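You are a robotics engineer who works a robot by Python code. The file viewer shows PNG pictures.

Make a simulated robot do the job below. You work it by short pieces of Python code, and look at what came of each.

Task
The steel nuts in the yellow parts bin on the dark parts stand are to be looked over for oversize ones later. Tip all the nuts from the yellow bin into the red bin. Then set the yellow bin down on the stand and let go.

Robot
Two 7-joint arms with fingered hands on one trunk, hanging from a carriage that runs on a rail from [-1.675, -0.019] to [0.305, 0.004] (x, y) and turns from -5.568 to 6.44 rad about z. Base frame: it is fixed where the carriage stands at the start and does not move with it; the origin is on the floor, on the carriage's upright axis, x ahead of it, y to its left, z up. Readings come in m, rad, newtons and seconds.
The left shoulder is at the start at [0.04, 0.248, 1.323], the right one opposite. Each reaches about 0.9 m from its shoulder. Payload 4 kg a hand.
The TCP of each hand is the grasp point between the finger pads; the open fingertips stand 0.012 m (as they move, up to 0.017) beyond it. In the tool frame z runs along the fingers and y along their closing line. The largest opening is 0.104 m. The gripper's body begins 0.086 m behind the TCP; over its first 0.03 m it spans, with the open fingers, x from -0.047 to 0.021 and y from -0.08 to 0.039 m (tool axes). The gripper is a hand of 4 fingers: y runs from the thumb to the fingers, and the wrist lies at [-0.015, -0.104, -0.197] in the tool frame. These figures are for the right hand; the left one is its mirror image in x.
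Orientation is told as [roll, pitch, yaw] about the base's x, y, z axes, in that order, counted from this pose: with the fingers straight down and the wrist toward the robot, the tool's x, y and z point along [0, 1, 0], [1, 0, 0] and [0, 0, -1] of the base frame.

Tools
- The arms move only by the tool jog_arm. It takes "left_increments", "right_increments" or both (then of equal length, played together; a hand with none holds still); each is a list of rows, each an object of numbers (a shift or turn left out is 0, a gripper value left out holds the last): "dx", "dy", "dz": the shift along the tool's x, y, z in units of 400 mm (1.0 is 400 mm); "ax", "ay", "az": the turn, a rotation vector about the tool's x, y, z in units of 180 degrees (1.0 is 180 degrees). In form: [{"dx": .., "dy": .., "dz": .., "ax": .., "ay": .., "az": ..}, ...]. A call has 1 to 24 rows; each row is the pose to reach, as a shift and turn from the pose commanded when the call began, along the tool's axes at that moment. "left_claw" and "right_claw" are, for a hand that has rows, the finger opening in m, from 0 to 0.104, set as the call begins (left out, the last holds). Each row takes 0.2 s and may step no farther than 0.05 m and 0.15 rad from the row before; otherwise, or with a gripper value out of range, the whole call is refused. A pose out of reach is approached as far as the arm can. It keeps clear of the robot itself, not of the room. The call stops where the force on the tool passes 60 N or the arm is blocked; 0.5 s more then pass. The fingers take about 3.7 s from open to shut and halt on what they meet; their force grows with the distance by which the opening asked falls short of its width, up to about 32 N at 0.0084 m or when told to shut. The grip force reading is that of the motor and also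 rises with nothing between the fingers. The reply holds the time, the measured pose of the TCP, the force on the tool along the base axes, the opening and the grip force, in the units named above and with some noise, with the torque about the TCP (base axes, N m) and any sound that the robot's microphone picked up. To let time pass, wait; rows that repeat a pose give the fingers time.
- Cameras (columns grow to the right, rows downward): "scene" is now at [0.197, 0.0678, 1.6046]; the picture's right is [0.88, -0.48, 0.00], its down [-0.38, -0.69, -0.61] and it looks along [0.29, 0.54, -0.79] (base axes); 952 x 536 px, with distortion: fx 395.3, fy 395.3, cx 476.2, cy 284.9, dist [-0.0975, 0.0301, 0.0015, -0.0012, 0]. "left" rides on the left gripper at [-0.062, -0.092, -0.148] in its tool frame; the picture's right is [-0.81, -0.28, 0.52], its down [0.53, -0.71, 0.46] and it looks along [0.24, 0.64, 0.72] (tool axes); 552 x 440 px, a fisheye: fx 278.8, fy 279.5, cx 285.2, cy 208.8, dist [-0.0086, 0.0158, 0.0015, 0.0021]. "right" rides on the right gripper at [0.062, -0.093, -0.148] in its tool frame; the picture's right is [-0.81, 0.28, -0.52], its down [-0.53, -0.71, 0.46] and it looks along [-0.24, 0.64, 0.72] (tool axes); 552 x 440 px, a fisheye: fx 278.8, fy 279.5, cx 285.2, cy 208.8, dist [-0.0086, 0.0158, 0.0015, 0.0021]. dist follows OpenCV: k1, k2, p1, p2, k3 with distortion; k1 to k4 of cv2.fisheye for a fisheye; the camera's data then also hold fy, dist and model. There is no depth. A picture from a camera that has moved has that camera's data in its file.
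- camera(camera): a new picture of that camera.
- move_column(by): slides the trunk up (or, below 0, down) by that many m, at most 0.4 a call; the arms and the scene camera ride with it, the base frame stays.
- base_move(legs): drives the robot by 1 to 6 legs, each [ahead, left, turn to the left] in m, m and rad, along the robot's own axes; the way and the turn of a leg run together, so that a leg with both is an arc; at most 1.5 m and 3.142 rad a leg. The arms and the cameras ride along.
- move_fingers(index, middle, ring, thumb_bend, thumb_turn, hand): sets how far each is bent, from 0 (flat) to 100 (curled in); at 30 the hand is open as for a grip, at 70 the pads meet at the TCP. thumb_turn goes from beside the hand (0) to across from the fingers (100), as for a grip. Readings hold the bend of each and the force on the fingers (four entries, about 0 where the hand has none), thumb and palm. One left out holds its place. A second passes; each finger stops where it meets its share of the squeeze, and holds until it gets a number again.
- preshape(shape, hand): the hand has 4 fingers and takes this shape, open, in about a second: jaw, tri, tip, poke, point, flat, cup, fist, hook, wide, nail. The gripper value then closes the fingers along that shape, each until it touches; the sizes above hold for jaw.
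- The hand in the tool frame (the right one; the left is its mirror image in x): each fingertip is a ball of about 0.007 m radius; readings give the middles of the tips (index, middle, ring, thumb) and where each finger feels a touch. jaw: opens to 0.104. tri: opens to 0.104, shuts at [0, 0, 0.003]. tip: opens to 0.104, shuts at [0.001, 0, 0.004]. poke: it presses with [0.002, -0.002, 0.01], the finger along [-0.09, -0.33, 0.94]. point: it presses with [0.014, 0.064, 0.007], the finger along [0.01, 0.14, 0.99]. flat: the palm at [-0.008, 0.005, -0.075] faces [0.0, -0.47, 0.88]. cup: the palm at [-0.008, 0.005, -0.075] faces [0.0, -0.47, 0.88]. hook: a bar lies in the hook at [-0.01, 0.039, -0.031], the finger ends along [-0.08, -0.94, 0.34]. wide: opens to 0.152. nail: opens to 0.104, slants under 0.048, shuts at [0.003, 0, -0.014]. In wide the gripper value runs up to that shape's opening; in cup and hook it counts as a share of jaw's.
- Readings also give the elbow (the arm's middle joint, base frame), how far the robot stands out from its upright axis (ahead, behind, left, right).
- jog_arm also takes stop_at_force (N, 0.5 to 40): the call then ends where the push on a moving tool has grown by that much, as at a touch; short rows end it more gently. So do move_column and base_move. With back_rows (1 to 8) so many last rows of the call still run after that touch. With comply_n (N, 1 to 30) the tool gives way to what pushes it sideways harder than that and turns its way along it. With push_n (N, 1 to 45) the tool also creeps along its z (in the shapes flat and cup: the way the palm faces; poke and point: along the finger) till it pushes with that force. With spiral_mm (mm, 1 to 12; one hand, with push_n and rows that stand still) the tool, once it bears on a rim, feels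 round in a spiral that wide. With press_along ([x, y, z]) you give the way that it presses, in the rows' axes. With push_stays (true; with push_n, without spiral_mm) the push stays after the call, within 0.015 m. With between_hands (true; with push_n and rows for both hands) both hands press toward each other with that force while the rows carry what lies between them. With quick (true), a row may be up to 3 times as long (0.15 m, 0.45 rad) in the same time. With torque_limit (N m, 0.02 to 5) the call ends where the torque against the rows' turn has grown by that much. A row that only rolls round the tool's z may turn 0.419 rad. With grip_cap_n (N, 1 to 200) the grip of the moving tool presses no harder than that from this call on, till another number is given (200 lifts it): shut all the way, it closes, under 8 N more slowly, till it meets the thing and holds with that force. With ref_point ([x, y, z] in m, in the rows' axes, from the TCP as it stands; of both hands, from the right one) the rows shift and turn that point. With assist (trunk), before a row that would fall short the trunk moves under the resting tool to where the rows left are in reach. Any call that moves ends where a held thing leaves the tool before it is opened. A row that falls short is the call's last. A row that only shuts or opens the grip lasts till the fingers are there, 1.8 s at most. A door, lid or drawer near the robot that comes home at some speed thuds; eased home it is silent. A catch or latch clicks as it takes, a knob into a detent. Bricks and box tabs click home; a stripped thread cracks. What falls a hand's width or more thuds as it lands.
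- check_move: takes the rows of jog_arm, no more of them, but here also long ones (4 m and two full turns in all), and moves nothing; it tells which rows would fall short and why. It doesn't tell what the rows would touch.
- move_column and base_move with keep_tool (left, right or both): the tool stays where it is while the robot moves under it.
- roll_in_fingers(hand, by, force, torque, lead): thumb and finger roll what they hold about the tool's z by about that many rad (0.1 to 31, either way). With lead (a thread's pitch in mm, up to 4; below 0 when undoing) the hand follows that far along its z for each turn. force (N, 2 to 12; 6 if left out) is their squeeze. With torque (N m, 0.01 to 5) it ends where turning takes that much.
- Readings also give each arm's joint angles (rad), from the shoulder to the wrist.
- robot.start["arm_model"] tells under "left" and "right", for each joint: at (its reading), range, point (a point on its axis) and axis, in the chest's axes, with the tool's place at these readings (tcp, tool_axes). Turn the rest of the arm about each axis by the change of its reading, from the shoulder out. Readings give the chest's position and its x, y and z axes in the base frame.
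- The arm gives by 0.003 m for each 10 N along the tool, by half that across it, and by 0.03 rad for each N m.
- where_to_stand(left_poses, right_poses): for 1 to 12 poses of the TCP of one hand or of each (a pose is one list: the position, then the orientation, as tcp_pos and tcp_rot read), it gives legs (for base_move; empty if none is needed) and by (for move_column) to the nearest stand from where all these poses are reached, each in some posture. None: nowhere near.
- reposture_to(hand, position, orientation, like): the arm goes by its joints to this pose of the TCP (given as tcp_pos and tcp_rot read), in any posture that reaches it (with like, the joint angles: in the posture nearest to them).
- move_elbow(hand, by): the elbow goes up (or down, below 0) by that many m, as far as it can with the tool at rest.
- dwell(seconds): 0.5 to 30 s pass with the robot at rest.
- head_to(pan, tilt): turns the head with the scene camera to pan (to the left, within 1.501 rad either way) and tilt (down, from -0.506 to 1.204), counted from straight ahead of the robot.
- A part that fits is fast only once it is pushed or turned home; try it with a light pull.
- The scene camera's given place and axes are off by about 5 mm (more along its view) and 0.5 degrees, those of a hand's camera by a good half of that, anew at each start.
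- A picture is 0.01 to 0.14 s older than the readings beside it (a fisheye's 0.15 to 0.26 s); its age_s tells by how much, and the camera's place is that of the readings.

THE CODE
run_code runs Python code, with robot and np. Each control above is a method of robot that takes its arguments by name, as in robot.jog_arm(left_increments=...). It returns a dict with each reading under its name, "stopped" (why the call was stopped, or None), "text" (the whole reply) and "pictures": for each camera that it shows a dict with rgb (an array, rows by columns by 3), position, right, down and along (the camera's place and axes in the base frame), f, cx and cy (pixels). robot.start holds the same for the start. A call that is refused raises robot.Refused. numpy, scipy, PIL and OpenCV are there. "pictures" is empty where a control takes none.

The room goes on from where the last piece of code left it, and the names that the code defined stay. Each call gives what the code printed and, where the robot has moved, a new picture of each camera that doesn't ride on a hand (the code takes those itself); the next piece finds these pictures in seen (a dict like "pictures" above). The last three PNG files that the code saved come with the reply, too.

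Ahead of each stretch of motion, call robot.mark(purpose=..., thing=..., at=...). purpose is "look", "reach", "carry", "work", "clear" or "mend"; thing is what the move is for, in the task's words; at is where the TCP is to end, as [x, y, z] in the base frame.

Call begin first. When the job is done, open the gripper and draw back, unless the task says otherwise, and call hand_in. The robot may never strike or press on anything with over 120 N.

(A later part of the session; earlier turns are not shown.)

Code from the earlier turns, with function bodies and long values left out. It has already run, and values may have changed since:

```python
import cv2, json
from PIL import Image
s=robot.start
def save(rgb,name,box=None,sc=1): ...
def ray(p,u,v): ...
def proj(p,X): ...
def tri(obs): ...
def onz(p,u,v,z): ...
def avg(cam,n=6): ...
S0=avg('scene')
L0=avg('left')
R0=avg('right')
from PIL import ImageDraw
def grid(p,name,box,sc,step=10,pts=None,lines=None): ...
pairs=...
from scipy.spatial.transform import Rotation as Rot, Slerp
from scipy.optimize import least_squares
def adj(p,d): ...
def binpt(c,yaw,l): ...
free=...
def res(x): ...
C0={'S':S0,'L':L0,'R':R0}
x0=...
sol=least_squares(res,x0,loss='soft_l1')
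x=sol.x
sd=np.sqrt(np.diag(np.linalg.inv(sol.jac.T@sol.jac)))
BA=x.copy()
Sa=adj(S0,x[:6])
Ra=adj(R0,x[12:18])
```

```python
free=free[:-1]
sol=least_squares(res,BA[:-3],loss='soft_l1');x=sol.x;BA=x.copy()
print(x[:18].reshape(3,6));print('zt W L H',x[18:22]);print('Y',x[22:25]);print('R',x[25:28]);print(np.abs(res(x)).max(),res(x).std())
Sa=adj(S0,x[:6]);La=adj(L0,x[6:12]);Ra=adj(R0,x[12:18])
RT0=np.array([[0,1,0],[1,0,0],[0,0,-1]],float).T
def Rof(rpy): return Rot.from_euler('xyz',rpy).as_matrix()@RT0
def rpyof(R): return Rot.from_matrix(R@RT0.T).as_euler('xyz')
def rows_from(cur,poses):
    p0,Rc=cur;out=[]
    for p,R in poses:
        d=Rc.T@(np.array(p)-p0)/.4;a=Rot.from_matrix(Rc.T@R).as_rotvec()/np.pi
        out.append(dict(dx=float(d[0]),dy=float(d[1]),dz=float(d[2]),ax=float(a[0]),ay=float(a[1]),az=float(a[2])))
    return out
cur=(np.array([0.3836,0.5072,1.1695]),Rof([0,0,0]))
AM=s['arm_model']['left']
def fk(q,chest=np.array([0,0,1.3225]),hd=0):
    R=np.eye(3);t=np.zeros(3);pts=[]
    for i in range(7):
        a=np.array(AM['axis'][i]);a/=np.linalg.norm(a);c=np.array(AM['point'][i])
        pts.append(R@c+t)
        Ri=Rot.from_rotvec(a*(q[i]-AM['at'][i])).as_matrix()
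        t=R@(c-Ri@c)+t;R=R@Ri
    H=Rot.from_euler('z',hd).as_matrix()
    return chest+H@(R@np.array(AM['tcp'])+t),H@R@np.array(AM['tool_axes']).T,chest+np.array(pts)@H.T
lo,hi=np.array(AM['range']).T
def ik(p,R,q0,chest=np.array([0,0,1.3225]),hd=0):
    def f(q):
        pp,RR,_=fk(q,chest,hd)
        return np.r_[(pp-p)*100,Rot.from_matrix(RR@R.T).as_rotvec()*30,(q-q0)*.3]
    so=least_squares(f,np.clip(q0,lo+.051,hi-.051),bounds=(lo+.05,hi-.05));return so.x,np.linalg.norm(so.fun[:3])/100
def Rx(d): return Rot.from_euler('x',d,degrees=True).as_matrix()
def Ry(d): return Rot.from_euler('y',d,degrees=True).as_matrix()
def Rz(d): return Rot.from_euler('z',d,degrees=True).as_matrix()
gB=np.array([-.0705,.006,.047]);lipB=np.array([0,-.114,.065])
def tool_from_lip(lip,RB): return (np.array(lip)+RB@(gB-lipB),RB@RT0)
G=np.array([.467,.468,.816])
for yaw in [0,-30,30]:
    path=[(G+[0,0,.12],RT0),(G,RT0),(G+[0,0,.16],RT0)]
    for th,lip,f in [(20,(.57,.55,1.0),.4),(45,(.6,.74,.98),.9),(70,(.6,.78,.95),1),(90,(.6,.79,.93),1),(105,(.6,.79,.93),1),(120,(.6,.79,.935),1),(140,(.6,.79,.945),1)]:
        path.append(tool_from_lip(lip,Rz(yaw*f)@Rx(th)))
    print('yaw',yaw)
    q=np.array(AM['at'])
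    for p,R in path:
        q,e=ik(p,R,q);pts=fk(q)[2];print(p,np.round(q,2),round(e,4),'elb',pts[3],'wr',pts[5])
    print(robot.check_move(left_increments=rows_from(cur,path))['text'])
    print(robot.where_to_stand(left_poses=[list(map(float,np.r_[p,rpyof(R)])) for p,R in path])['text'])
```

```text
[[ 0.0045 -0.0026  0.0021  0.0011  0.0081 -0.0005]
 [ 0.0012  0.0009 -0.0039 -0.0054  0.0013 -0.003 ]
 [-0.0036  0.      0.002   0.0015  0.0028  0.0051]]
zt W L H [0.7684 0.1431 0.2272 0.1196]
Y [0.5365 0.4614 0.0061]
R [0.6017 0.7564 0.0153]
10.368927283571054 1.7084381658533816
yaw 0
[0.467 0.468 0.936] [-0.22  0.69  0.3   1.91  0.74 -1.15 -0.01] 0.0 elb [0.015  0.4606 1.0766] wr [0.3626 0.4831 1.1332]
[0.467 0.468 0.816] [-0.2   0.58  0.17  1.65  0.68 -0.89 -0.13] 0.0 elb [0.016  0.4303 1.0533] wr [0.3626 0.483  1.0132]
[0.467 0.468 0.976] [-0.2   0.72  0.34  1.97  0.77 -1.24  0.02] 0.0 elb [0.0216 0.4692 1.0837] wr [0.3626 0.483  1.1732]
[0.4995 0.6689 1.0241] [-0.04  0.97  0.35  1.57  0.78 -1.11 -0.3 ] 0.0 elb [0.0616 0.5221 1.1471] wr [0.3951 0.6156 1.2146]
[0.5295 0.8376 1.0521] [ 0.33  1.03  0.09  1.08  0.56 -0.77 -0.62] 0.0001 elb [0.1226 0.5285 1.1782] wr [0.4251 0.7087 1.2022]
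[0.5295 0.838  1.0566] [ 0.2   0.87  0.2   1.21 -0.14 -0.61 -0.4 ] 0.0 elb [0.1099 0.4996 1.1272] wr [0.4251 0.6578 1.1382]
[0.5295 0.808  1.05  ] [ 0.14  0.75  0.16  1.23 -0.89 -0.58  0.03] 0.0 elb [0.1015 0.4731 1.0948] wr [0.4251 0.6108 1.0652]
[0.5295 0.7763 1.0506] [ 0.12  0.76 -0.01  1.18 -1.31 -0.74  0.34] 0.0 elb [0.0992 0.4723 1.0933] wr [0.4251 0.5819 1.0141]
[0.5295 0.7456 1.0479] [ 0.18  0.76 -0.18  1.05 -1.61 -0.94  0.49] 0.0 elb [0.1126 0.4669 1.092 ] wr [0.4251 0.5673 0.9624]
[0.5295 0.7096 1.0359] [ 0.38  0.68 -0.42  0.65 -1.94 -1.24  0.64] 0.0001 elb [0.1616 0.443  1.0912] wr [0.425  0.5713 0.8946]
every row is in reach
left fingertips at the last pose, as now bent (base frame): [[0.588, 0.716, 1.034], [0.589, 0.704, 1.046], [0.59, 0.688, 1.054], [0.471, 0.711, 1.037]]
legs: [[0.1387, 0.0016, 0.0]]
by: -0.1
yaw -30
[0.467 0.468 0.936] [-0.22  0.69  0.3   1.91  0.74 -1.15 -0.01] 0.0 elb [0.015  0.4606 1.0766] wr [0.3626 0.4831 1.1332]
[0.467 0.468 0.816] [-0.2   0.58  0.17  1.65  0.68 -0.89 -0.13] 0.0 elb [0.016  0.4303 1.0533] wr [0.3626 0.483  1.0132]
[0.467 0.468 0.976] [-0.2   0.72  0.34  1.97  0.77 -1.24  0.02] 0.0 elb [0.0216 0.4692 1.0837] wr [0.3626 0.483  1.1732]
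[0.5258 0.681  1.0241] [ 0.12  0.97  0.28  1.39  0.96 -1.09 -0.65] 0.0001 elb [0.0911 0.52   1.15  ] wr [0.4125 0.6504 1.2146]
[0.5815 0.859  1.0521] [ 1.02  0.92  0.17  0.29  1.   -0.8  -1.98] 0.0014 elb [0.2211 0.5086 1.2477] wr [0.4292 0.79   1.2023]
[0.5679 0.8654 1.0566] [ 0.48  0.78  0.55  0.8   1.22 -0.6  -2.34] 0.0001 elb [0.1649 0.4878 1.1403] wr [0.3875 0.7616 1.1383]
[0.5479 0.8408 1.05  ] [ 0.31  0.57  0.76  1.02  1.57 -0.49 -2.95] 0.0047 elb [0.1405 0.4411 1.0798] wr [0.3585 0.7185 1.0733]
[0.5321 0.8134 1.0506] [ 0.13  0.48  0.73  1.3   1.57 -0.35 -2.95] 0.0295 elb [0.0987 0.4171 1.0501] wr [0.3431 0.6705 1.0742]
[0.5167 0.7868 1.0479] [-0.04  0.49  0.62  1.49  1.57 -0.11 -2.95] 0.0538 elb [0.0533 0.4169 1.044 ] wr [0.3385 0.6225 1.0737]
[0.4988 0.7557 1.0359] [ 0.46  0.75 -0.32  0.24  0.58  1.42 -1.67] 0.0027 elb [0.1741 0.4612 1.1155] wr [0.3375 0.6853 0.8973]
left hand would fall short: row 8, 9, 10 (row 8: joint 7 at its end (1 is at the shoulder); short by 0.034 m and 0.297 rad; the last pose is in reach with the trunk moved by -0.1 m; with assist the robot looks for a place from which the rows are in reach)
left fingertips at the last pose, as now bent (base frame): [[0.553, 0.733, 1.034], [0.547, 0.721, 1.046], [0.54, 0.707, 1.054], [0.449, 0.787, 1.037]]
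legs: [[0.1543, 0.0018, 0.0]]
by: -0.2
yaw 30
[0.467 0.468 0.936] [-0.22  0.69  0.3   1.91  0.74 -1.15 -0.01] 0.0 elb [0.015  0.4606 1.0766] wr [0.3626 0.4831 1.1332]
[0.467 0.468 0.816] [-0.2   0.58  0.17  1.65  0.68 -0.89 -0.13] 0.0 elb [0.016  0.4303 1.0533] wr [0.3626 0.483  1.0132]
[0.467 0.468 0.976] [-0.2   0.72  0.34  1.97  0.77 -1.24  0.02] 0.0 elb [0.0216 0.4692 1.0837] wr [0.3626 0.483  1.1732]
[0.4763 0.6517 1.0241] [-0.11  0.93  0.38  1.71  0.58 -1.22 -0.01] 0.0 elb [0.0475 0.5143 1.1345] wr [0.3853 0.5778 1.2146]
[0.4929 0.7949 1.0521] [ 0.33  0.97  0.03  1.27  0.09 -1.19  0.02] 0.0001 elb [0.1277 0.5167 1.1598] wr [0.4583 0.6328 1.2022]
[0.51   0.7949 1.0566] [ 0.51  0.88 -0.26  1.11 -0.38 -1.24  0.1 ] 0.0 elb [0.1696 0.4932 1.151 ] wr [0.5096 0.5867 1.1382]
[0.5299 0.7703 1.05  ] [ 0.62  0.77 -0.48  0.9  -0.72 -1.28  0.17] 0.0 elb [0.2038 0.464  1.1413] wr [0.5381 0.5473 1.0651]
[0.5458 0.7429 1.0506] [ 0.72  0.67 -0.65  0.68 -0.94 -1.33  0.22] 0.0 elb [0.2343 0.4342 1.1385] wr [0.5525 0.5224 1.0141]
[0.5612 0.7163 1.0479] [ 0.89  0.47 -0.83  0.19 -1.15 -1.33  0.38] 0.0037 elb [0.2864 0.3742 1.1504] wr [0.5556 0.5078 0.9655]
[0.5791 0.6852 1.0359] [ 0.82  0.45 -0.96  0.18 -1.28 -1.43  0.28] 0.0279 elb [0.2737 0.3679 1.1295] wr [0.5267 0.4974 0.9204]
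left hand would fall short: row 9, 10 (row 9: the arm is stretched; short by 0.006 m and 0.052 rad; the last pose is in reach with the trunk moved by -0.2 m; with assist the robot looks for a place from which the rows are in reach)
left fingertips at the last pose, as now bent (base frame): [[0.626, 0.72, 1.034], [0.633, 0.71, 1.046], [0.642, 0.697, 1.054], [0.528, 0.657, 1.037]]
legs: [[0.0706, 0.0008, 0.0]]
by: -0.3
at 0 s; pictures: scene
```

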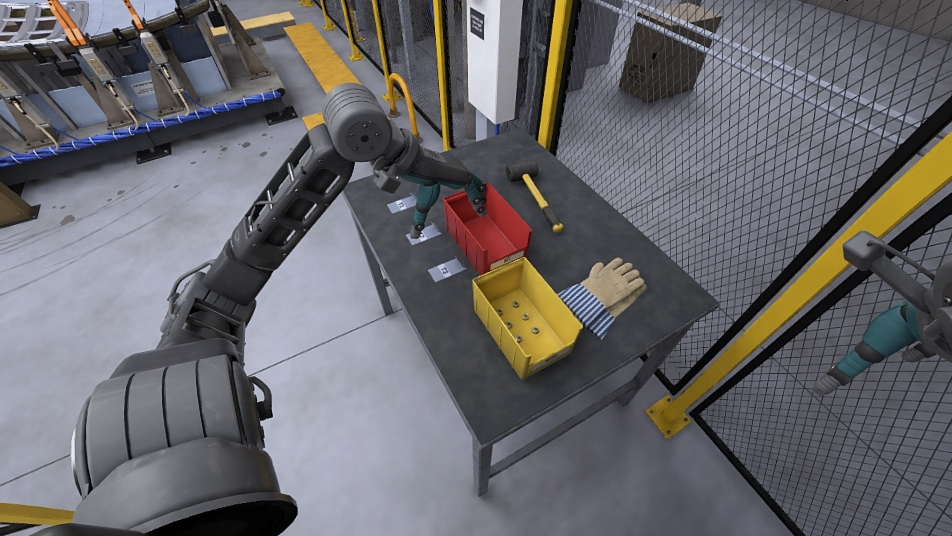

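```python
def ease(n):
    t=np.arange(1,n+1)/n;return .35*t+.65*(1-np.cos(np.pi*t))/2
def bez(P,t):
    P=[np.array(p,float) for p in P]
    while len(P)>1:P=[a*(1-t)+b*t for a,b in zip(P[:-1],P[1:])]
    return P[0]
def show(r):
    for k in ['stopped','time_s','left_tcp_pos','left_tcp_rot','left_ft_force','left_torque','left_opening','left_grip_force','left_bend','left_finger forces','left_fingertips','left_joint angles','left_elbow','chest position']:
        print(k,r.get(k))
    for l in r['text'].split('\n'):
        if l.split(':')[0] not in s: print('>>',l)
def go(poses,**kw):
    global cur,last
    r=robot.jog_arm(left_increments=rows_from(cur,poses),**kw);last=r
    m=(np.array(r['left_tcp_pos']),Rof(r['left_tcp_rot']))
    cur=m if r['stopped'] else (np.array(poses[-1][0]),poses[-1][1])
    show(r);return r
robot.mark(purpose='reach',thing='yellow bin',at=[.466,.468,.817])
r=go([(bez([cur[0],(.466,.468,1.06),(.466,.468,.925)],t),RT0) for t in ease(10)],left_claw=.055)
L1=avg('left',4);S1=avg('scene',4)
def binlines(c,RB,W=.1435,Ln=.228,H=.12):
    P=lambda a,b,h:np.array(c)+RB@np.array([a*W/2,b*Ln/2,h*H])
    cs=[(-1,-1),(-1,1),(1,1),(1,-1)];o=[]
    for i in range(4):
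        a,b=cs[i],cs[(i+1)%4]
        o+=[(P(*a,0),P(*b,0)),(P(*a,0),P(*a,1)),(P(*a,1 if i<3 else .54),P(*b,1 if i<3 else .54))]
    return o
YL=binlines([BA[22],BA[23],BA[18]],Rz(np.degrees(BA[24])));RL=binlines([BA[25],BA[26],BA[18]],Rz(np.degrees(BA[27])))
grid(adj(L1,BA[6:12]),'l.png',(0,0,552,440),2.2,step=20,lines=YL+RL)
grid(L1,'b.png',(200,0,552,440),2.6,step=20)
grid(adj(S1,BA[:6]),'a.png',(380,160,620,400),4.5,lines=YL+RL)
```

```text
stopped None
time_s 2.5
left_tcp_pos [0.4651, 0.4686, 0.9265]
left_tcp_rot [0.0, 0.001, -0.002]
left_ft_force [-0.2, 0.7, -0.1]
left_torque [0.02, -0.01, 0.0]
left_opening 0.0544
left_grip_force 0.1
left_bend [49.0, 49.0, 49.0, 49.0, 100.0]
left_finger forces [0.0, 0.0, 0.1, 0.1, 0.0, 0.0]
left_fingertips [[-0.0053, 0.0355, 0.0042], [0.0113, 0.0335, 0.0033], [0.0267, 0.035, -0.0004], [-0.0002, -0.0345, 0.0032]]
left_joint angles [-0.276, 0.81, 0.232, 1.892, 0.787, -1.038, 0.089]
left_elbow [0.0086, 0.4872, 1.1043]
chest position [-0.0001, 0.0006, 1.3225]
>> left joints allow a turn about the tool's z of: [3.142, -4.014]
at 2 s; pictures: scene, l.png, b.png, a.png
```

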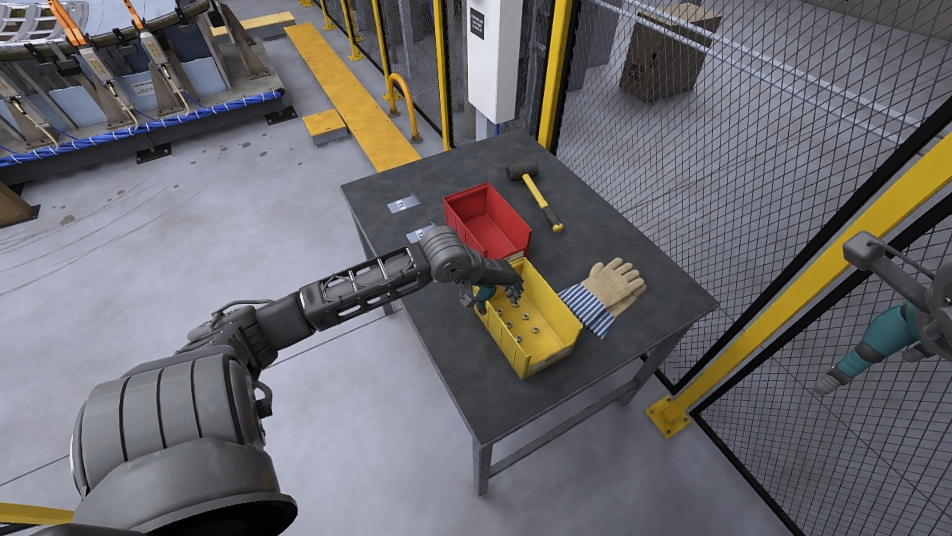

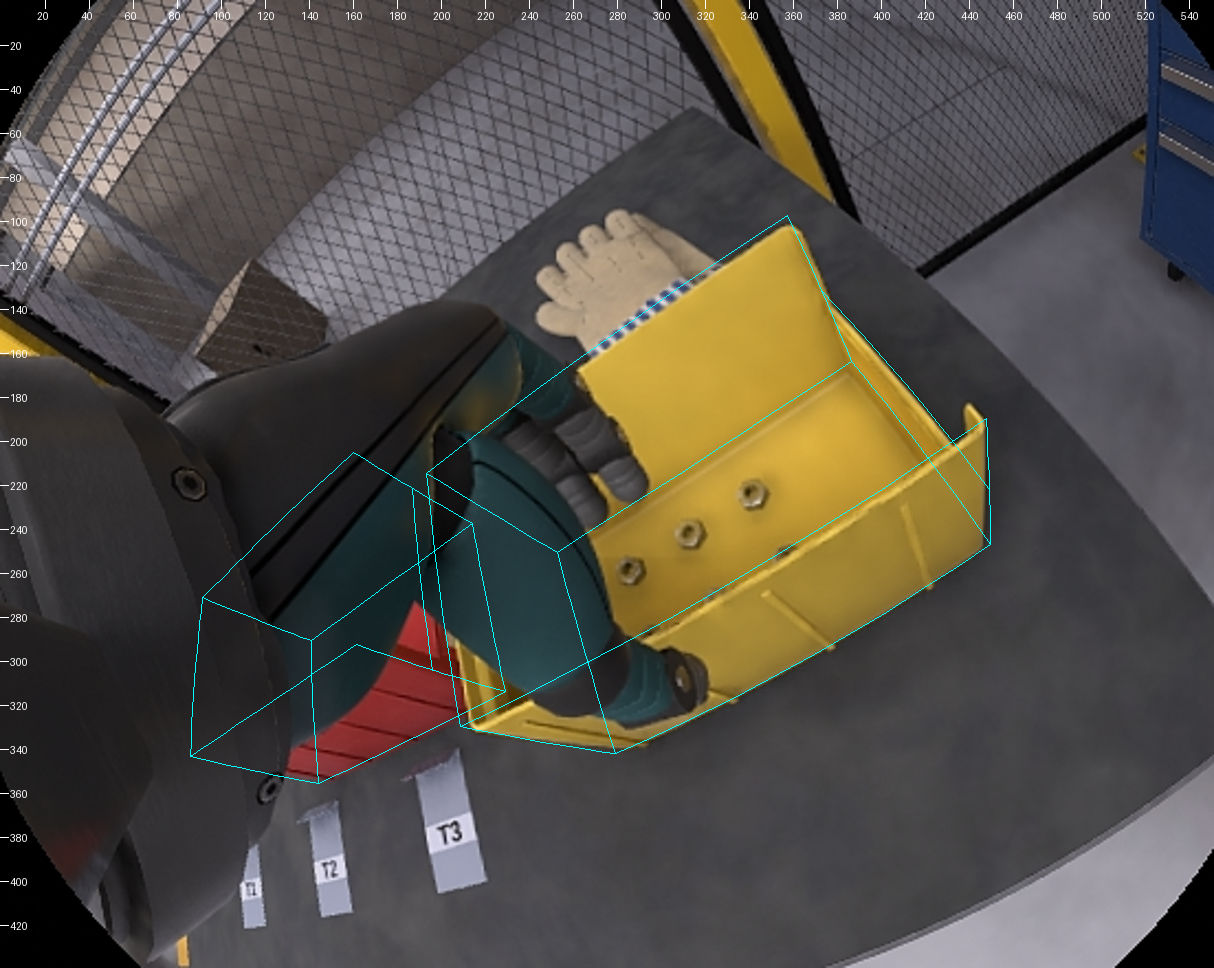

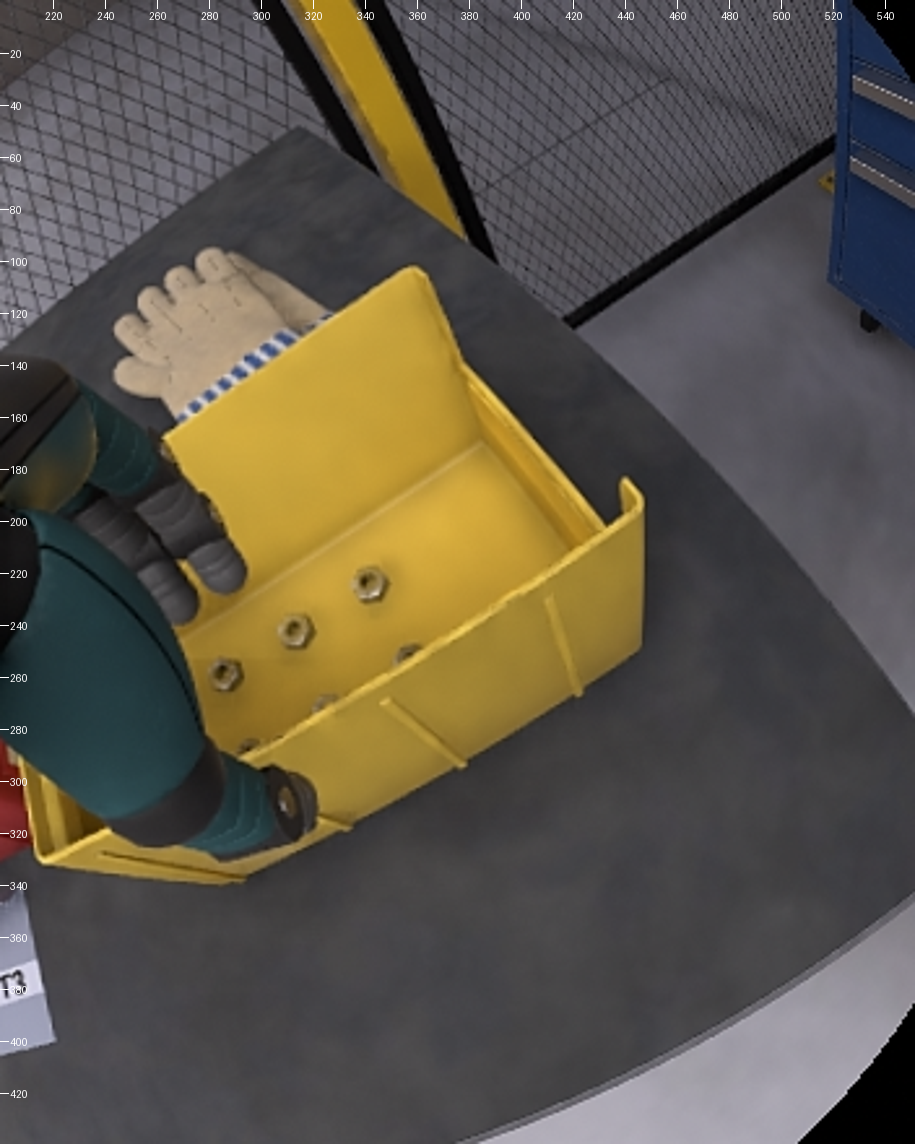

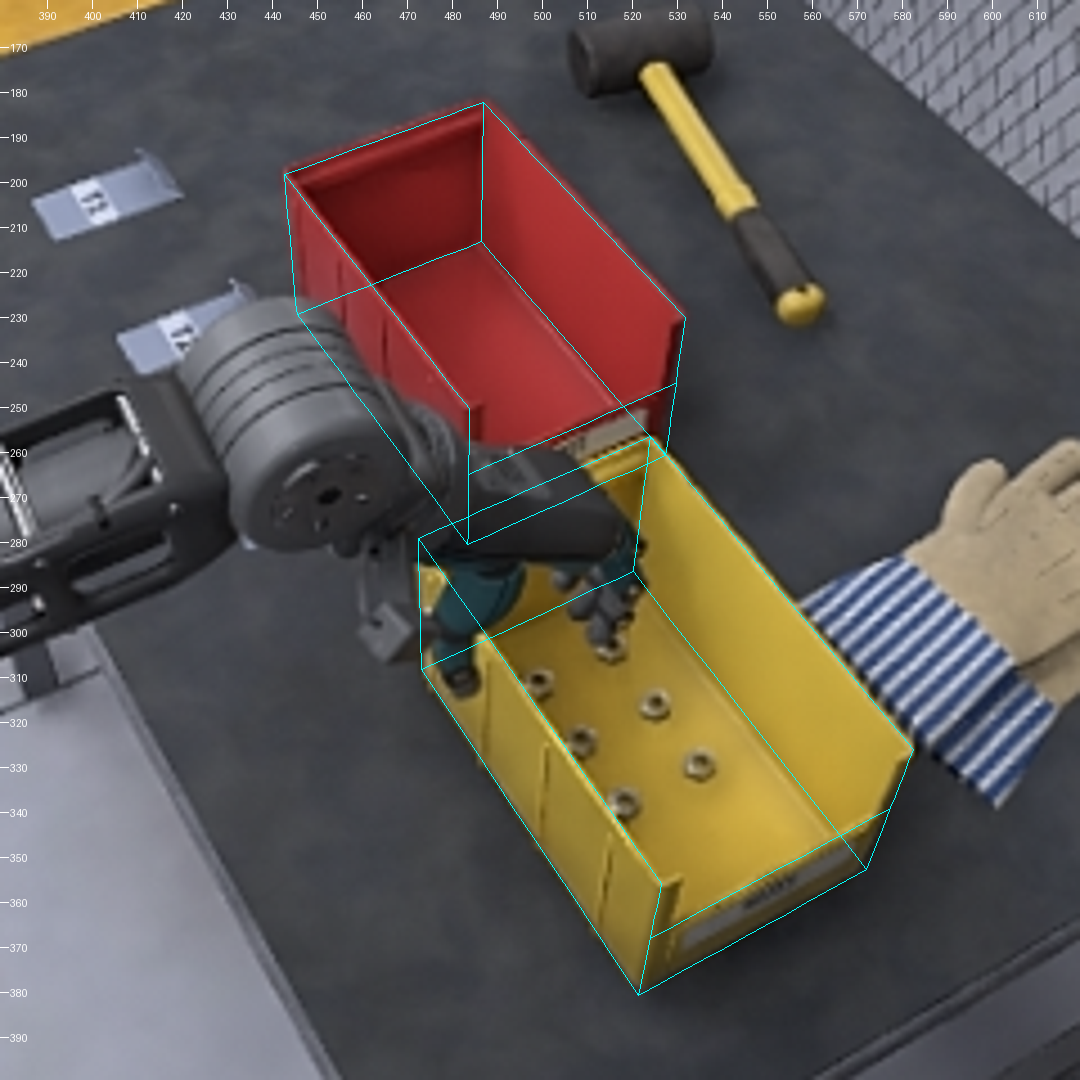

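```python
grid(L1,'l.png',(340,90,460,260),6.5)
grid(S1,'a.png',(505,315,595,385),11)
grid(R0,'r.png',(0,195,70,320),8)
tr={'front far top':[(S0,582.5,326),(L0,398,164.5),(L1,359.5,101.5)],
'front near top':[(S0,526.5,356.5),(L0,442.5,222),(L1,447,195)],
'back near top':[(S0,472.3,279.5),(L0,324.5,293.5),(L1,214,331.5)],
'front near bot':[(S0,521.5,379.5),(L0,443,246),(L1,446.5,248.5)],
'nut1':[(S0,515.4,303.3),(L0,346.8,253.8),(L1,286.3,259)],
'nut2':[(S0,525,316),(L0,364.3,243.5),(L1,313.3,242.2)],
'nut3':[(S0,535,329.3),(L0,381.8,232.5),(L1,341.7,224.2)],
'rib3':[(S0,498.7,348),(L0,405.3,272.3),(L1,378.5,294.8)],
'rib4':[(S0,512,367),(L0,429.3,256.7),(L1,422.5,267)],
'T3':[(S0,434.7,281.5),(L0,286,357.7),(L1,198.5,405)]}
for k,o in tr.items(): print(k,tri(o)[0],np.round(tri(o)[1],4),tri(o[1:])[0])
```

```text
front far top [0.6101 0.3492 0.8877] [0.0017 0.0011 0.0023] [0.6178 0.3464 0.8789]
front near top [0.4659 0.3487 0.8856] [0.001  0.0003 0.0012] [0.4673 0.3475 0.881 ]
back near top [0.4665 0.5808 0.8812] [0.0003 0.0016 0.0019] [0.4663 0.5808 0.8813]
front near bot [0.4681 0.351  0.7688] [0.0009 0.0008 0.0016] [0.4339 0.3701 0.8768]
nut1 [0.5669 0.5333 0.7726] [0.0019 0.0015 0.0029] [0.574  0.5361 0.7593]
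nut2 [0.5666 0.4887 0.7735] [0.0015 0.0009 0.0023] [0.5738 0.4904 0.7599]
nut3 [0.5667 0.4441 0.7742] [0.0012 0.0007 0.0019] [0.5744 0.4445 0.7597]
rib3 [0.4621 0.4428 0.7751] [0.0007 0.0013 0.0019] [0.4642 0.4432 0.7671]
rib4 [0.4638 0.386  0.774 ] [0.001  0.0008 0.0016] [0.4636 0.3859 0.773 ]
T3 [0.4171 0.7379 0.7627] [0.0243 0.0151 0.0096] [0.4168 0.7571 0.7583]
at 2 s; pictures: l.png, a.png, r.png
```

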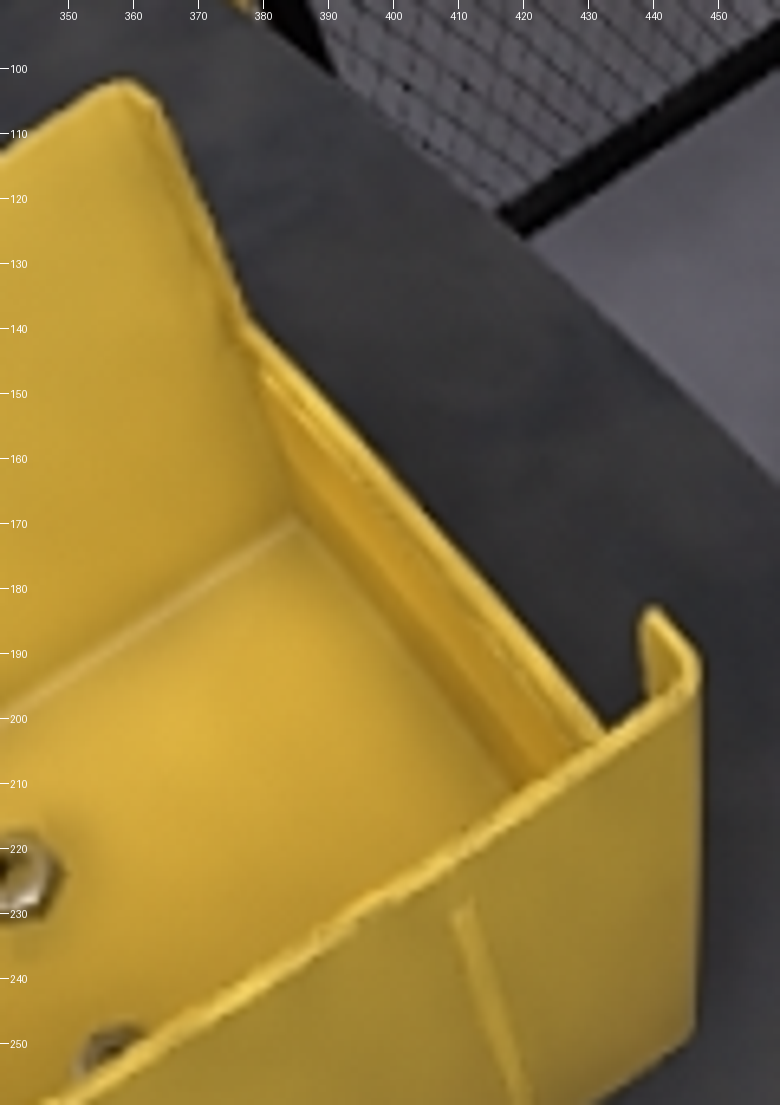

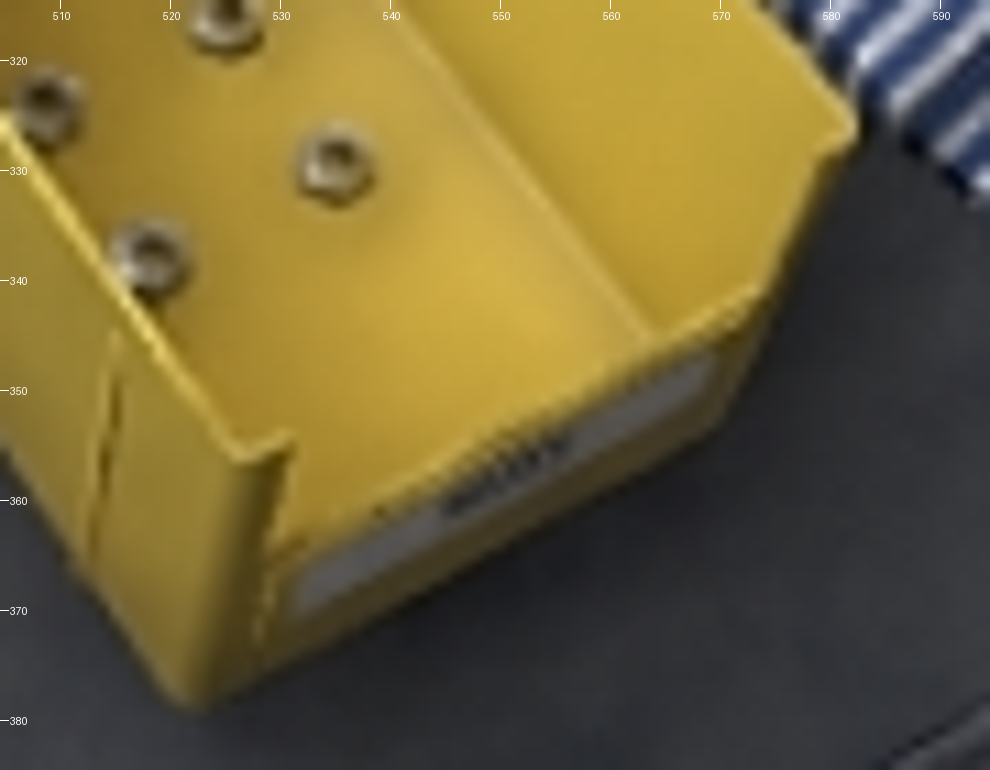

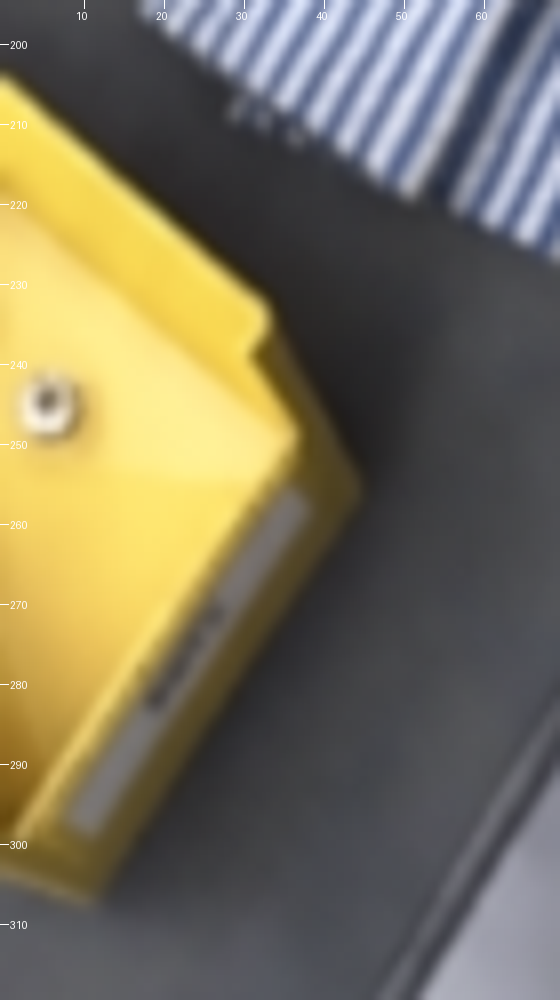

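```python
robot.mark(purpose='reach',thing='yellow bin',at=[.467,.469,.808])
r=go([(bez([cur[0],(.467,.469,.826)],t),RT0) for t in ease(6)],left_claw=.026)
if np.linalg.norm(r['left_ft_force'])<3:
    r=go([(bez([cur[0],(.467,.469,.806)],t),RT0) for t in np.arange(1,9)/8],stop_at_force=2.5)
L2=avg('left',3)
grid(L2,'l.png',(0,0,552,440),2.2,step=20)
```

```text
stopped None
time_s 4.0
left_tcp_pos [0.4669, 0.4693, 0.825]
left_tcp_rot [0.0, 0.001, 0.0]
left_ft_force [-0.6, -0.2, -0.4]
left_torque [-0.03, 0.01, -0.03]
left_opening 0.0258
left_grip_force 0.1
left_bend [60.0, 60.0, 60.0, 60.0, 100.0]
left_finger forces [0.1, 0.1, 0.0, 0.0, 0.0, 0.1]
left_fingertips [[-0.0063, 0.0198, 0.0033], [0.0111, 0.0196, 0.0045], [0.028, 0.0215, 0.0006], [0.0001, -0.0209, 0.0037]]
left_joint angles [-0.227, 0.714, 0.089, 1.669, 0.723, -0.831, -0.005]
left_elbow [0.0167, 0.4628, 1.0797]
chest position [0.0, 0.0006, 1.3225]
>> left joints allow a turn about the tool's z of: [2.967, -3.665]
stopped None
time_s 5.9
left_tcp_pos [0.4683, 0.4696, 0.8064]
left_tcp_rot [0.0, 0.001, 0.0]
left_ft_force [0.3, 0.0, -0.2]
left_torque [0.0, -0.01, 0.0]
left_opening 0.0258
left_grip_force 0.0
left_bend [60.0, 60.0, 60.0, 60.0, 100.0]
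left_finger forces [0.0, 0.1, 0.0, 0.0, 0.0, 0.0]
left_fingertips [[-0.0063, 0.0198, 0.0033], [0.0111, 0.0196, 0.0045], [0.028, 0.0215, 0.0006], [0.0001, -0.0209, 0.0037]]
left_joint angles [-0.208, 0.696, 0.063, 1.613, 0.719, -0.791, -0.03]
left_elbow [0.0189, 0.4601, 1.0755]
chest position [0.0, 0.0006, 1.3225]
>> left joints allow a turn about the tool's z of: [2.793, -3.665]
at 6 s; pictures: scene, l.png
```

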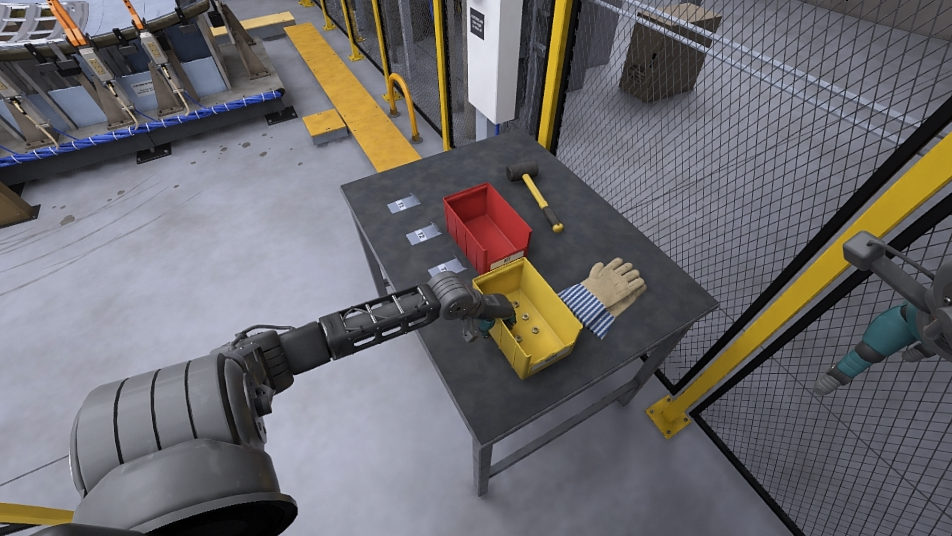

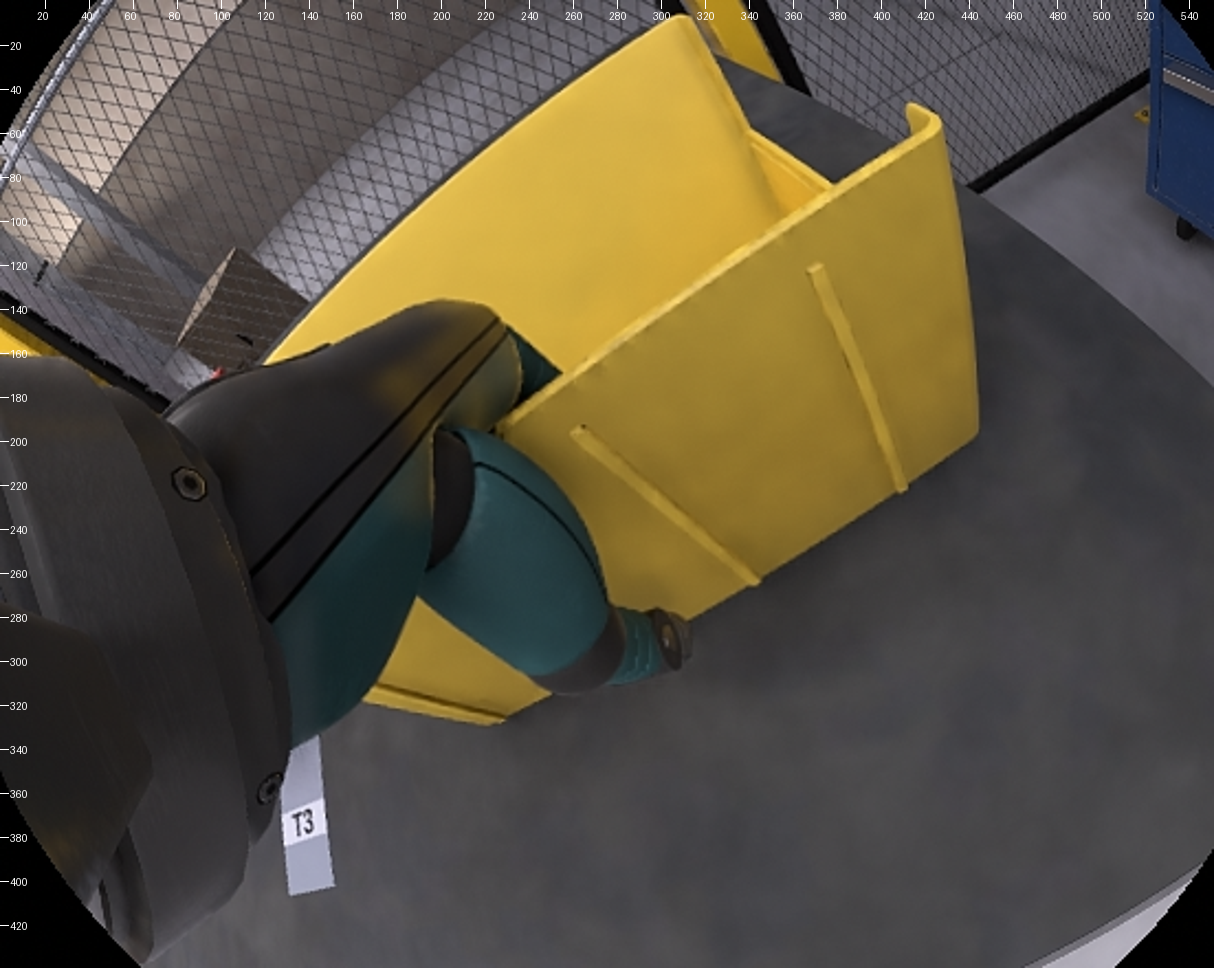

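```python
tr={'front far top':[(S0,582.5,326),(L0,398,164.5),(L1,359.5,101.5),(L2,309,6)],
'flange tip':[(S0,530.5,354),(L0,439.3,215.5),(L1,439.7,183.5),(L2,414.5,47)],
'rib3 top':[(S0,501,325.5),(L0,396,256),(L1,347.3,269.3),(L2,262,194)],
'rib4 top':[(S0,515.3,345),(L0,425,236.7),(L1,410.5,229),(L2,369.5,120)],
'rib3':[(S0,498.7,348),(L0,405.3,272.3),(L1,378.5,294.8),(L2,343.5,264)],
'rib4':[(S0,512,367),(L0,429.3,256.7),(L1,422.5,267),(L2,409.5,222.5)]}
for k,o in tr.items(): print(k,tri(o)[0],np.round(tri(o)[1],4),tri(o[1:])[0])
grid(L2,'l.png',(170,130,310,250),7)
```

```text
front far top [0.6118 0.349  0.885 ] [0.0027 0.0015 0.0016 0.0015] [0.6148 0.3474 0.8822]
flange tip [0.4767 0.3479 0.8858] [0.0017 0.002  0.0011 0.0017] [0.4794 0.3458 0.8817]
rib3 top [0.4645 0.4438 0.8719] [0.0007 0.0014 0.0011 0.0004] [0.4652 0.4438 0.8708]
rib4 top [0.4646 0.3859 0.8741] [0.0015 0.0016 0.0015 0.0014] [0.4668 0.3849 0.8699]
rib3 [0.4622 0.4429 0.7739] [0.001  0.0014 0.0017 0.0008] [0.4633 0.4431 0.7699]
rib4 [0.464  0.3863 0.7721] [0.0014 0.001  0.0015 0.0012] [0.4659 0.3855 0.7654]
at 6 s; pictures: l.png
```

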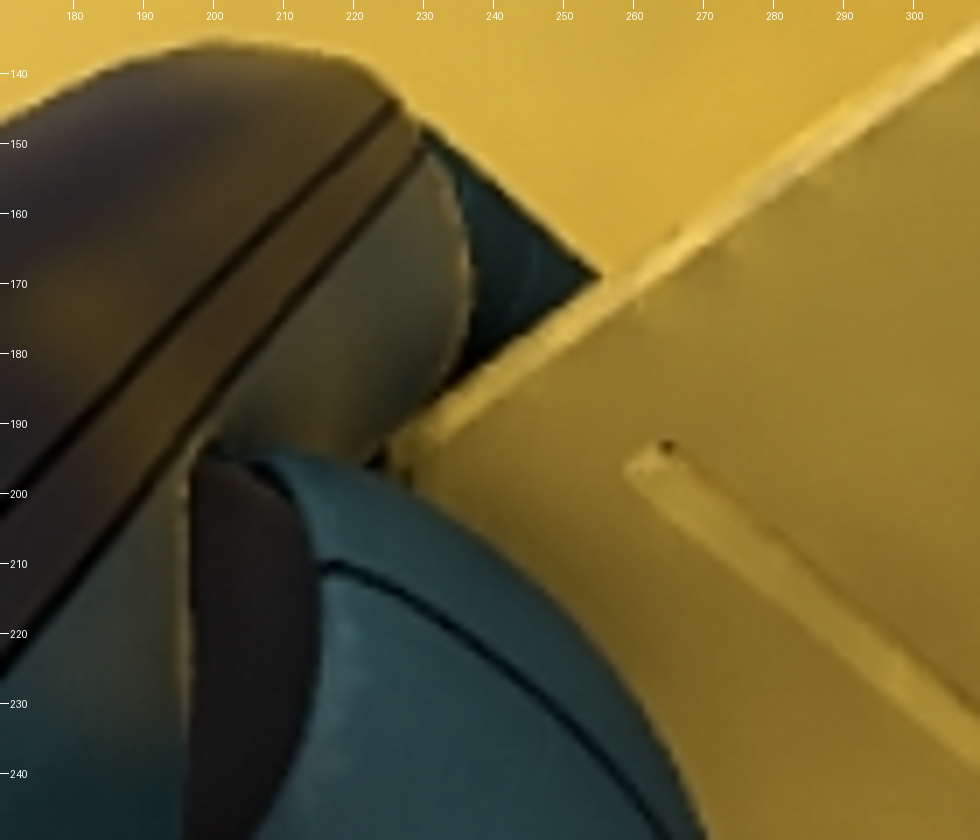

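```python
robot.mark(purpose='reach',thing='yellow bin',at=[.4675,.469,.805])
r=go([(np.array([.4675,.469,.805]),RT0)]*6,left_claw=0.0)
L3=avg('left',3)
grid(L3,'l.png',(0,0,552,440),2.2,step=20)
print(r['text'])
```

```text
stopped None
time_s 8.0
left_tcp_pos [0.4682, 0.4701, 0.8051]
left_tcp_rot [-0.001, -0.002, -0.005]
left_ft_force [0.9, -0.9, 0.5]
left_torque [-0.01, -0.04, -0.15]
left_opening 0.0001
left_grip_force 31.3
left_bend [70.0, 71.0, 71.0, 71.0, 100.0]
left_finger forces [16.8, 8.3, 5.9, 0.0, 30.8, 0.1]
left_fingertips [[-0.0063, 0.0048, 0.0036], [0.0115, 0.0044, 0.0031], [0.028, 0.0053, -0.0005], [-0.0004, -0.0061, 0.0029]]
left_joint angles [-0.208, 0.696, 0.059, 1.609, 0.724, -0.784, -0.038]
left_elbow [0.0189, 0.4601, 1.0755]
chest position [0.0, 0.0004, 1.3225]
>> left_mean force: [0.39, -0.14, 0.24]
>> left_touch: [[-0.0061, 0.0019, 0.005], [0.0101, 0.0007, 0.0035], [0.0283, 0.0006, 0.001], [0.0006, -0.0014, 0.0025]]
>> right_mean force: [-0.11, -0.24, 0.23]
>> left joints allow a turn about the tool's z of: [2.793, -3.665]
time_s: 8.0
left_tcp_pos: [0.4682, 0.4701, 0.8051]
left_tcp_rot: [-0.001, -0.002, -0.005]
left_ft_force: [0.9, -0.9, 0.5]
left_mean force: [0.39, -0.14, 0.24]
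left_torque: [-0.01, -0.04, -0.15]
left_opening: 0.0001
left_grip_force: 31.3
left_shape: jaw
left_bend: [70.0, 71.0, 71.0, 71.0, 100.0]
left_finger forces: [16.8, 8.3, 5.9, 0.0, 30.8, 0.1]
left_fingertips: [[-0.0063, 0.0048, 0.0036], [0.0115, 0.0044, 0.0031], [0.028, 0.0053, -0.0005], [-0.0004, -0.0061, 0.0029]]
left_touch: [[-0.0061, 0.0019, 0.005], [0.0101, 0.0007, 0.0035], [0.0283, 0.0006, 0.001], [0.0006, -0.0014, 0.0025]]
left_joint angles: [-0.208, 0.696, 0.059, 1.609, 0.724, -0.784, -0.038]
left_elbow: [0.0189, 0.4601, 1.0755]
right_tcp_pos: [0.635, 0.0292, 1.2567]
right_tcp_rot: [0.0, -0.001, 0.002]
right_ft_force: [-0.2, -0.1, 0.6]
right_mean force: [-0.11, -0.24, 0.23]
right_torque: [0.0, -0.01, 0.01]
right_opening: 0.1037
right_grip_force: 0.0
right_shape: jaw
right_bend: [30.0, 30.0, 30.0, 30.0, 97.0]
right_finger forces: [0.0, 0.0, 0.1, 0.0, 0.0, 0.0]
right_fingertips: [[0.0054, 0.0579, 0.0034], [-0.0113, 0.0595, 0.0038], [-0.0277, 0.058, 0.0002], [0.0001, -0.0595, 0.0024]]
right_joint angles: [1.677, 0.197, -1.353, 1.321, -2.107, 1.531, -2.066]
right_elbow: [0.3593, -0.2852, 1.3637]
left joints allow a turn about the tool's z of: [2.793, -3.665]
trunk travel left (down, up): [-0.445, 0.318]
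robot x, y, heading: [0.0023, 0.0048, 0.001]
stands out: [0.711, 0.094, 0.544, 0.357]
chest position: [0.0, 0.0004, 1.3225]
chest axes: [[1.0, 0.0, 0.0], [0.0, 1.0, -0.0002], [0.0, 0.0002, 1.0]]
head pan, tilt: [1.072, 0.909]
at 8 s; pictures: scene, l.png
```

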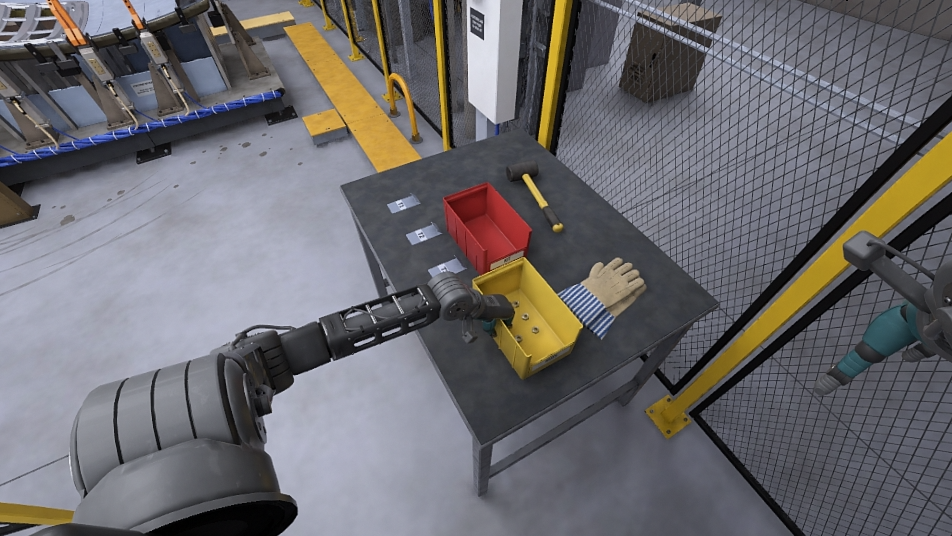

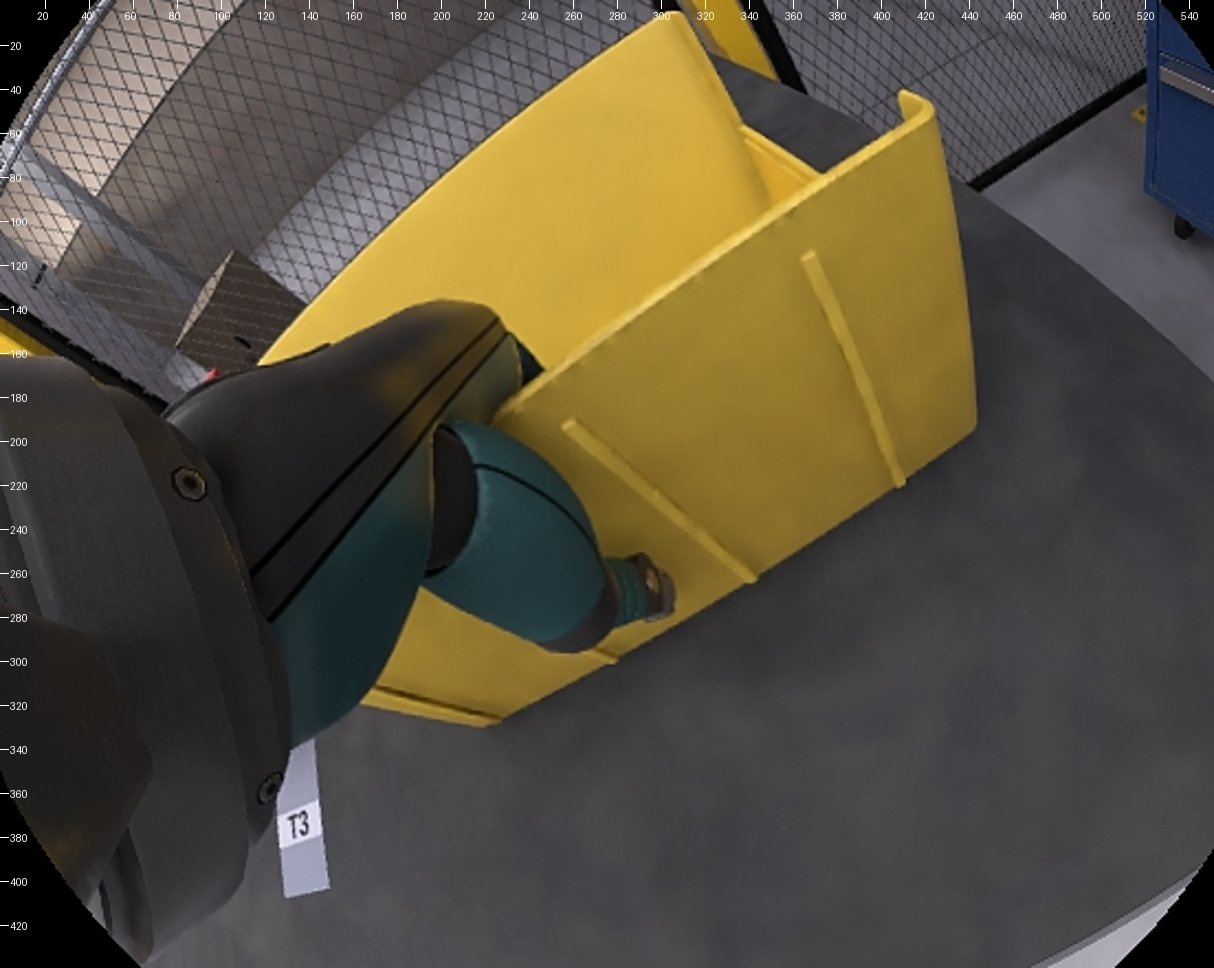

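```python
G=np.array([.4675,.469,.805])
robot.mark(purpose='carry',thing='yellow bin',at=[.4675,.469,.865])
r=go([(G+[0,0,.06*t],RT0) for t in ease(6)])
L4=avg('left',3);S4=avg('scene',3)
grid(L4,'l.png',(0,0,552,440),2.2,step=20)
grid(S4,'a.png',(400,160,640,400),4.5)
```

```text
stopped None
time_s 10.4
left_tcp_pos [0.4673, 0.4696, 0.8637]
left_tcp_rot [-0.001, 0.0, 0.001]
left_ft_force [0.0, 0.4, -4.8]
left_torque [-0.07, 0.25, -0.01]
left_opening 0.0001
left_grip_force 31.6
left_bend [69.0, 71.0, 72.0, 72.0, 100.0]
left_finger forces [23.2, 7.4, 1.7, 0.0, 31.5, 0.1]
left_fingertips [[-0.0059, 0.0068, 0.0048], [0.0118, 0.0043, 0.0026], [0.0268, 0.0017, -0.0018], [-0.0043, -0.0055, 0.0026]]
left_joint angles [-0.251, 0.757, 0.14, 1.763, 0.744, -0.909, 0.04]
left_elbow [0.012, 0.4737, 1.0927]
chest position [-0.0002, 0.0005, 1.3225]
>> left_touch: [[-0.0057, 0.0026, 0.0039], [0.0091, -0.0007, 0.0023], [0.0258, -0.0028, -0.0011], [-0.0034, -0.0003, 0.0028]]
>> left joints allow a turn about the tool's z of: [2.967, -3.84]
at 10 s; pictures: scene, l.png, a.png
```

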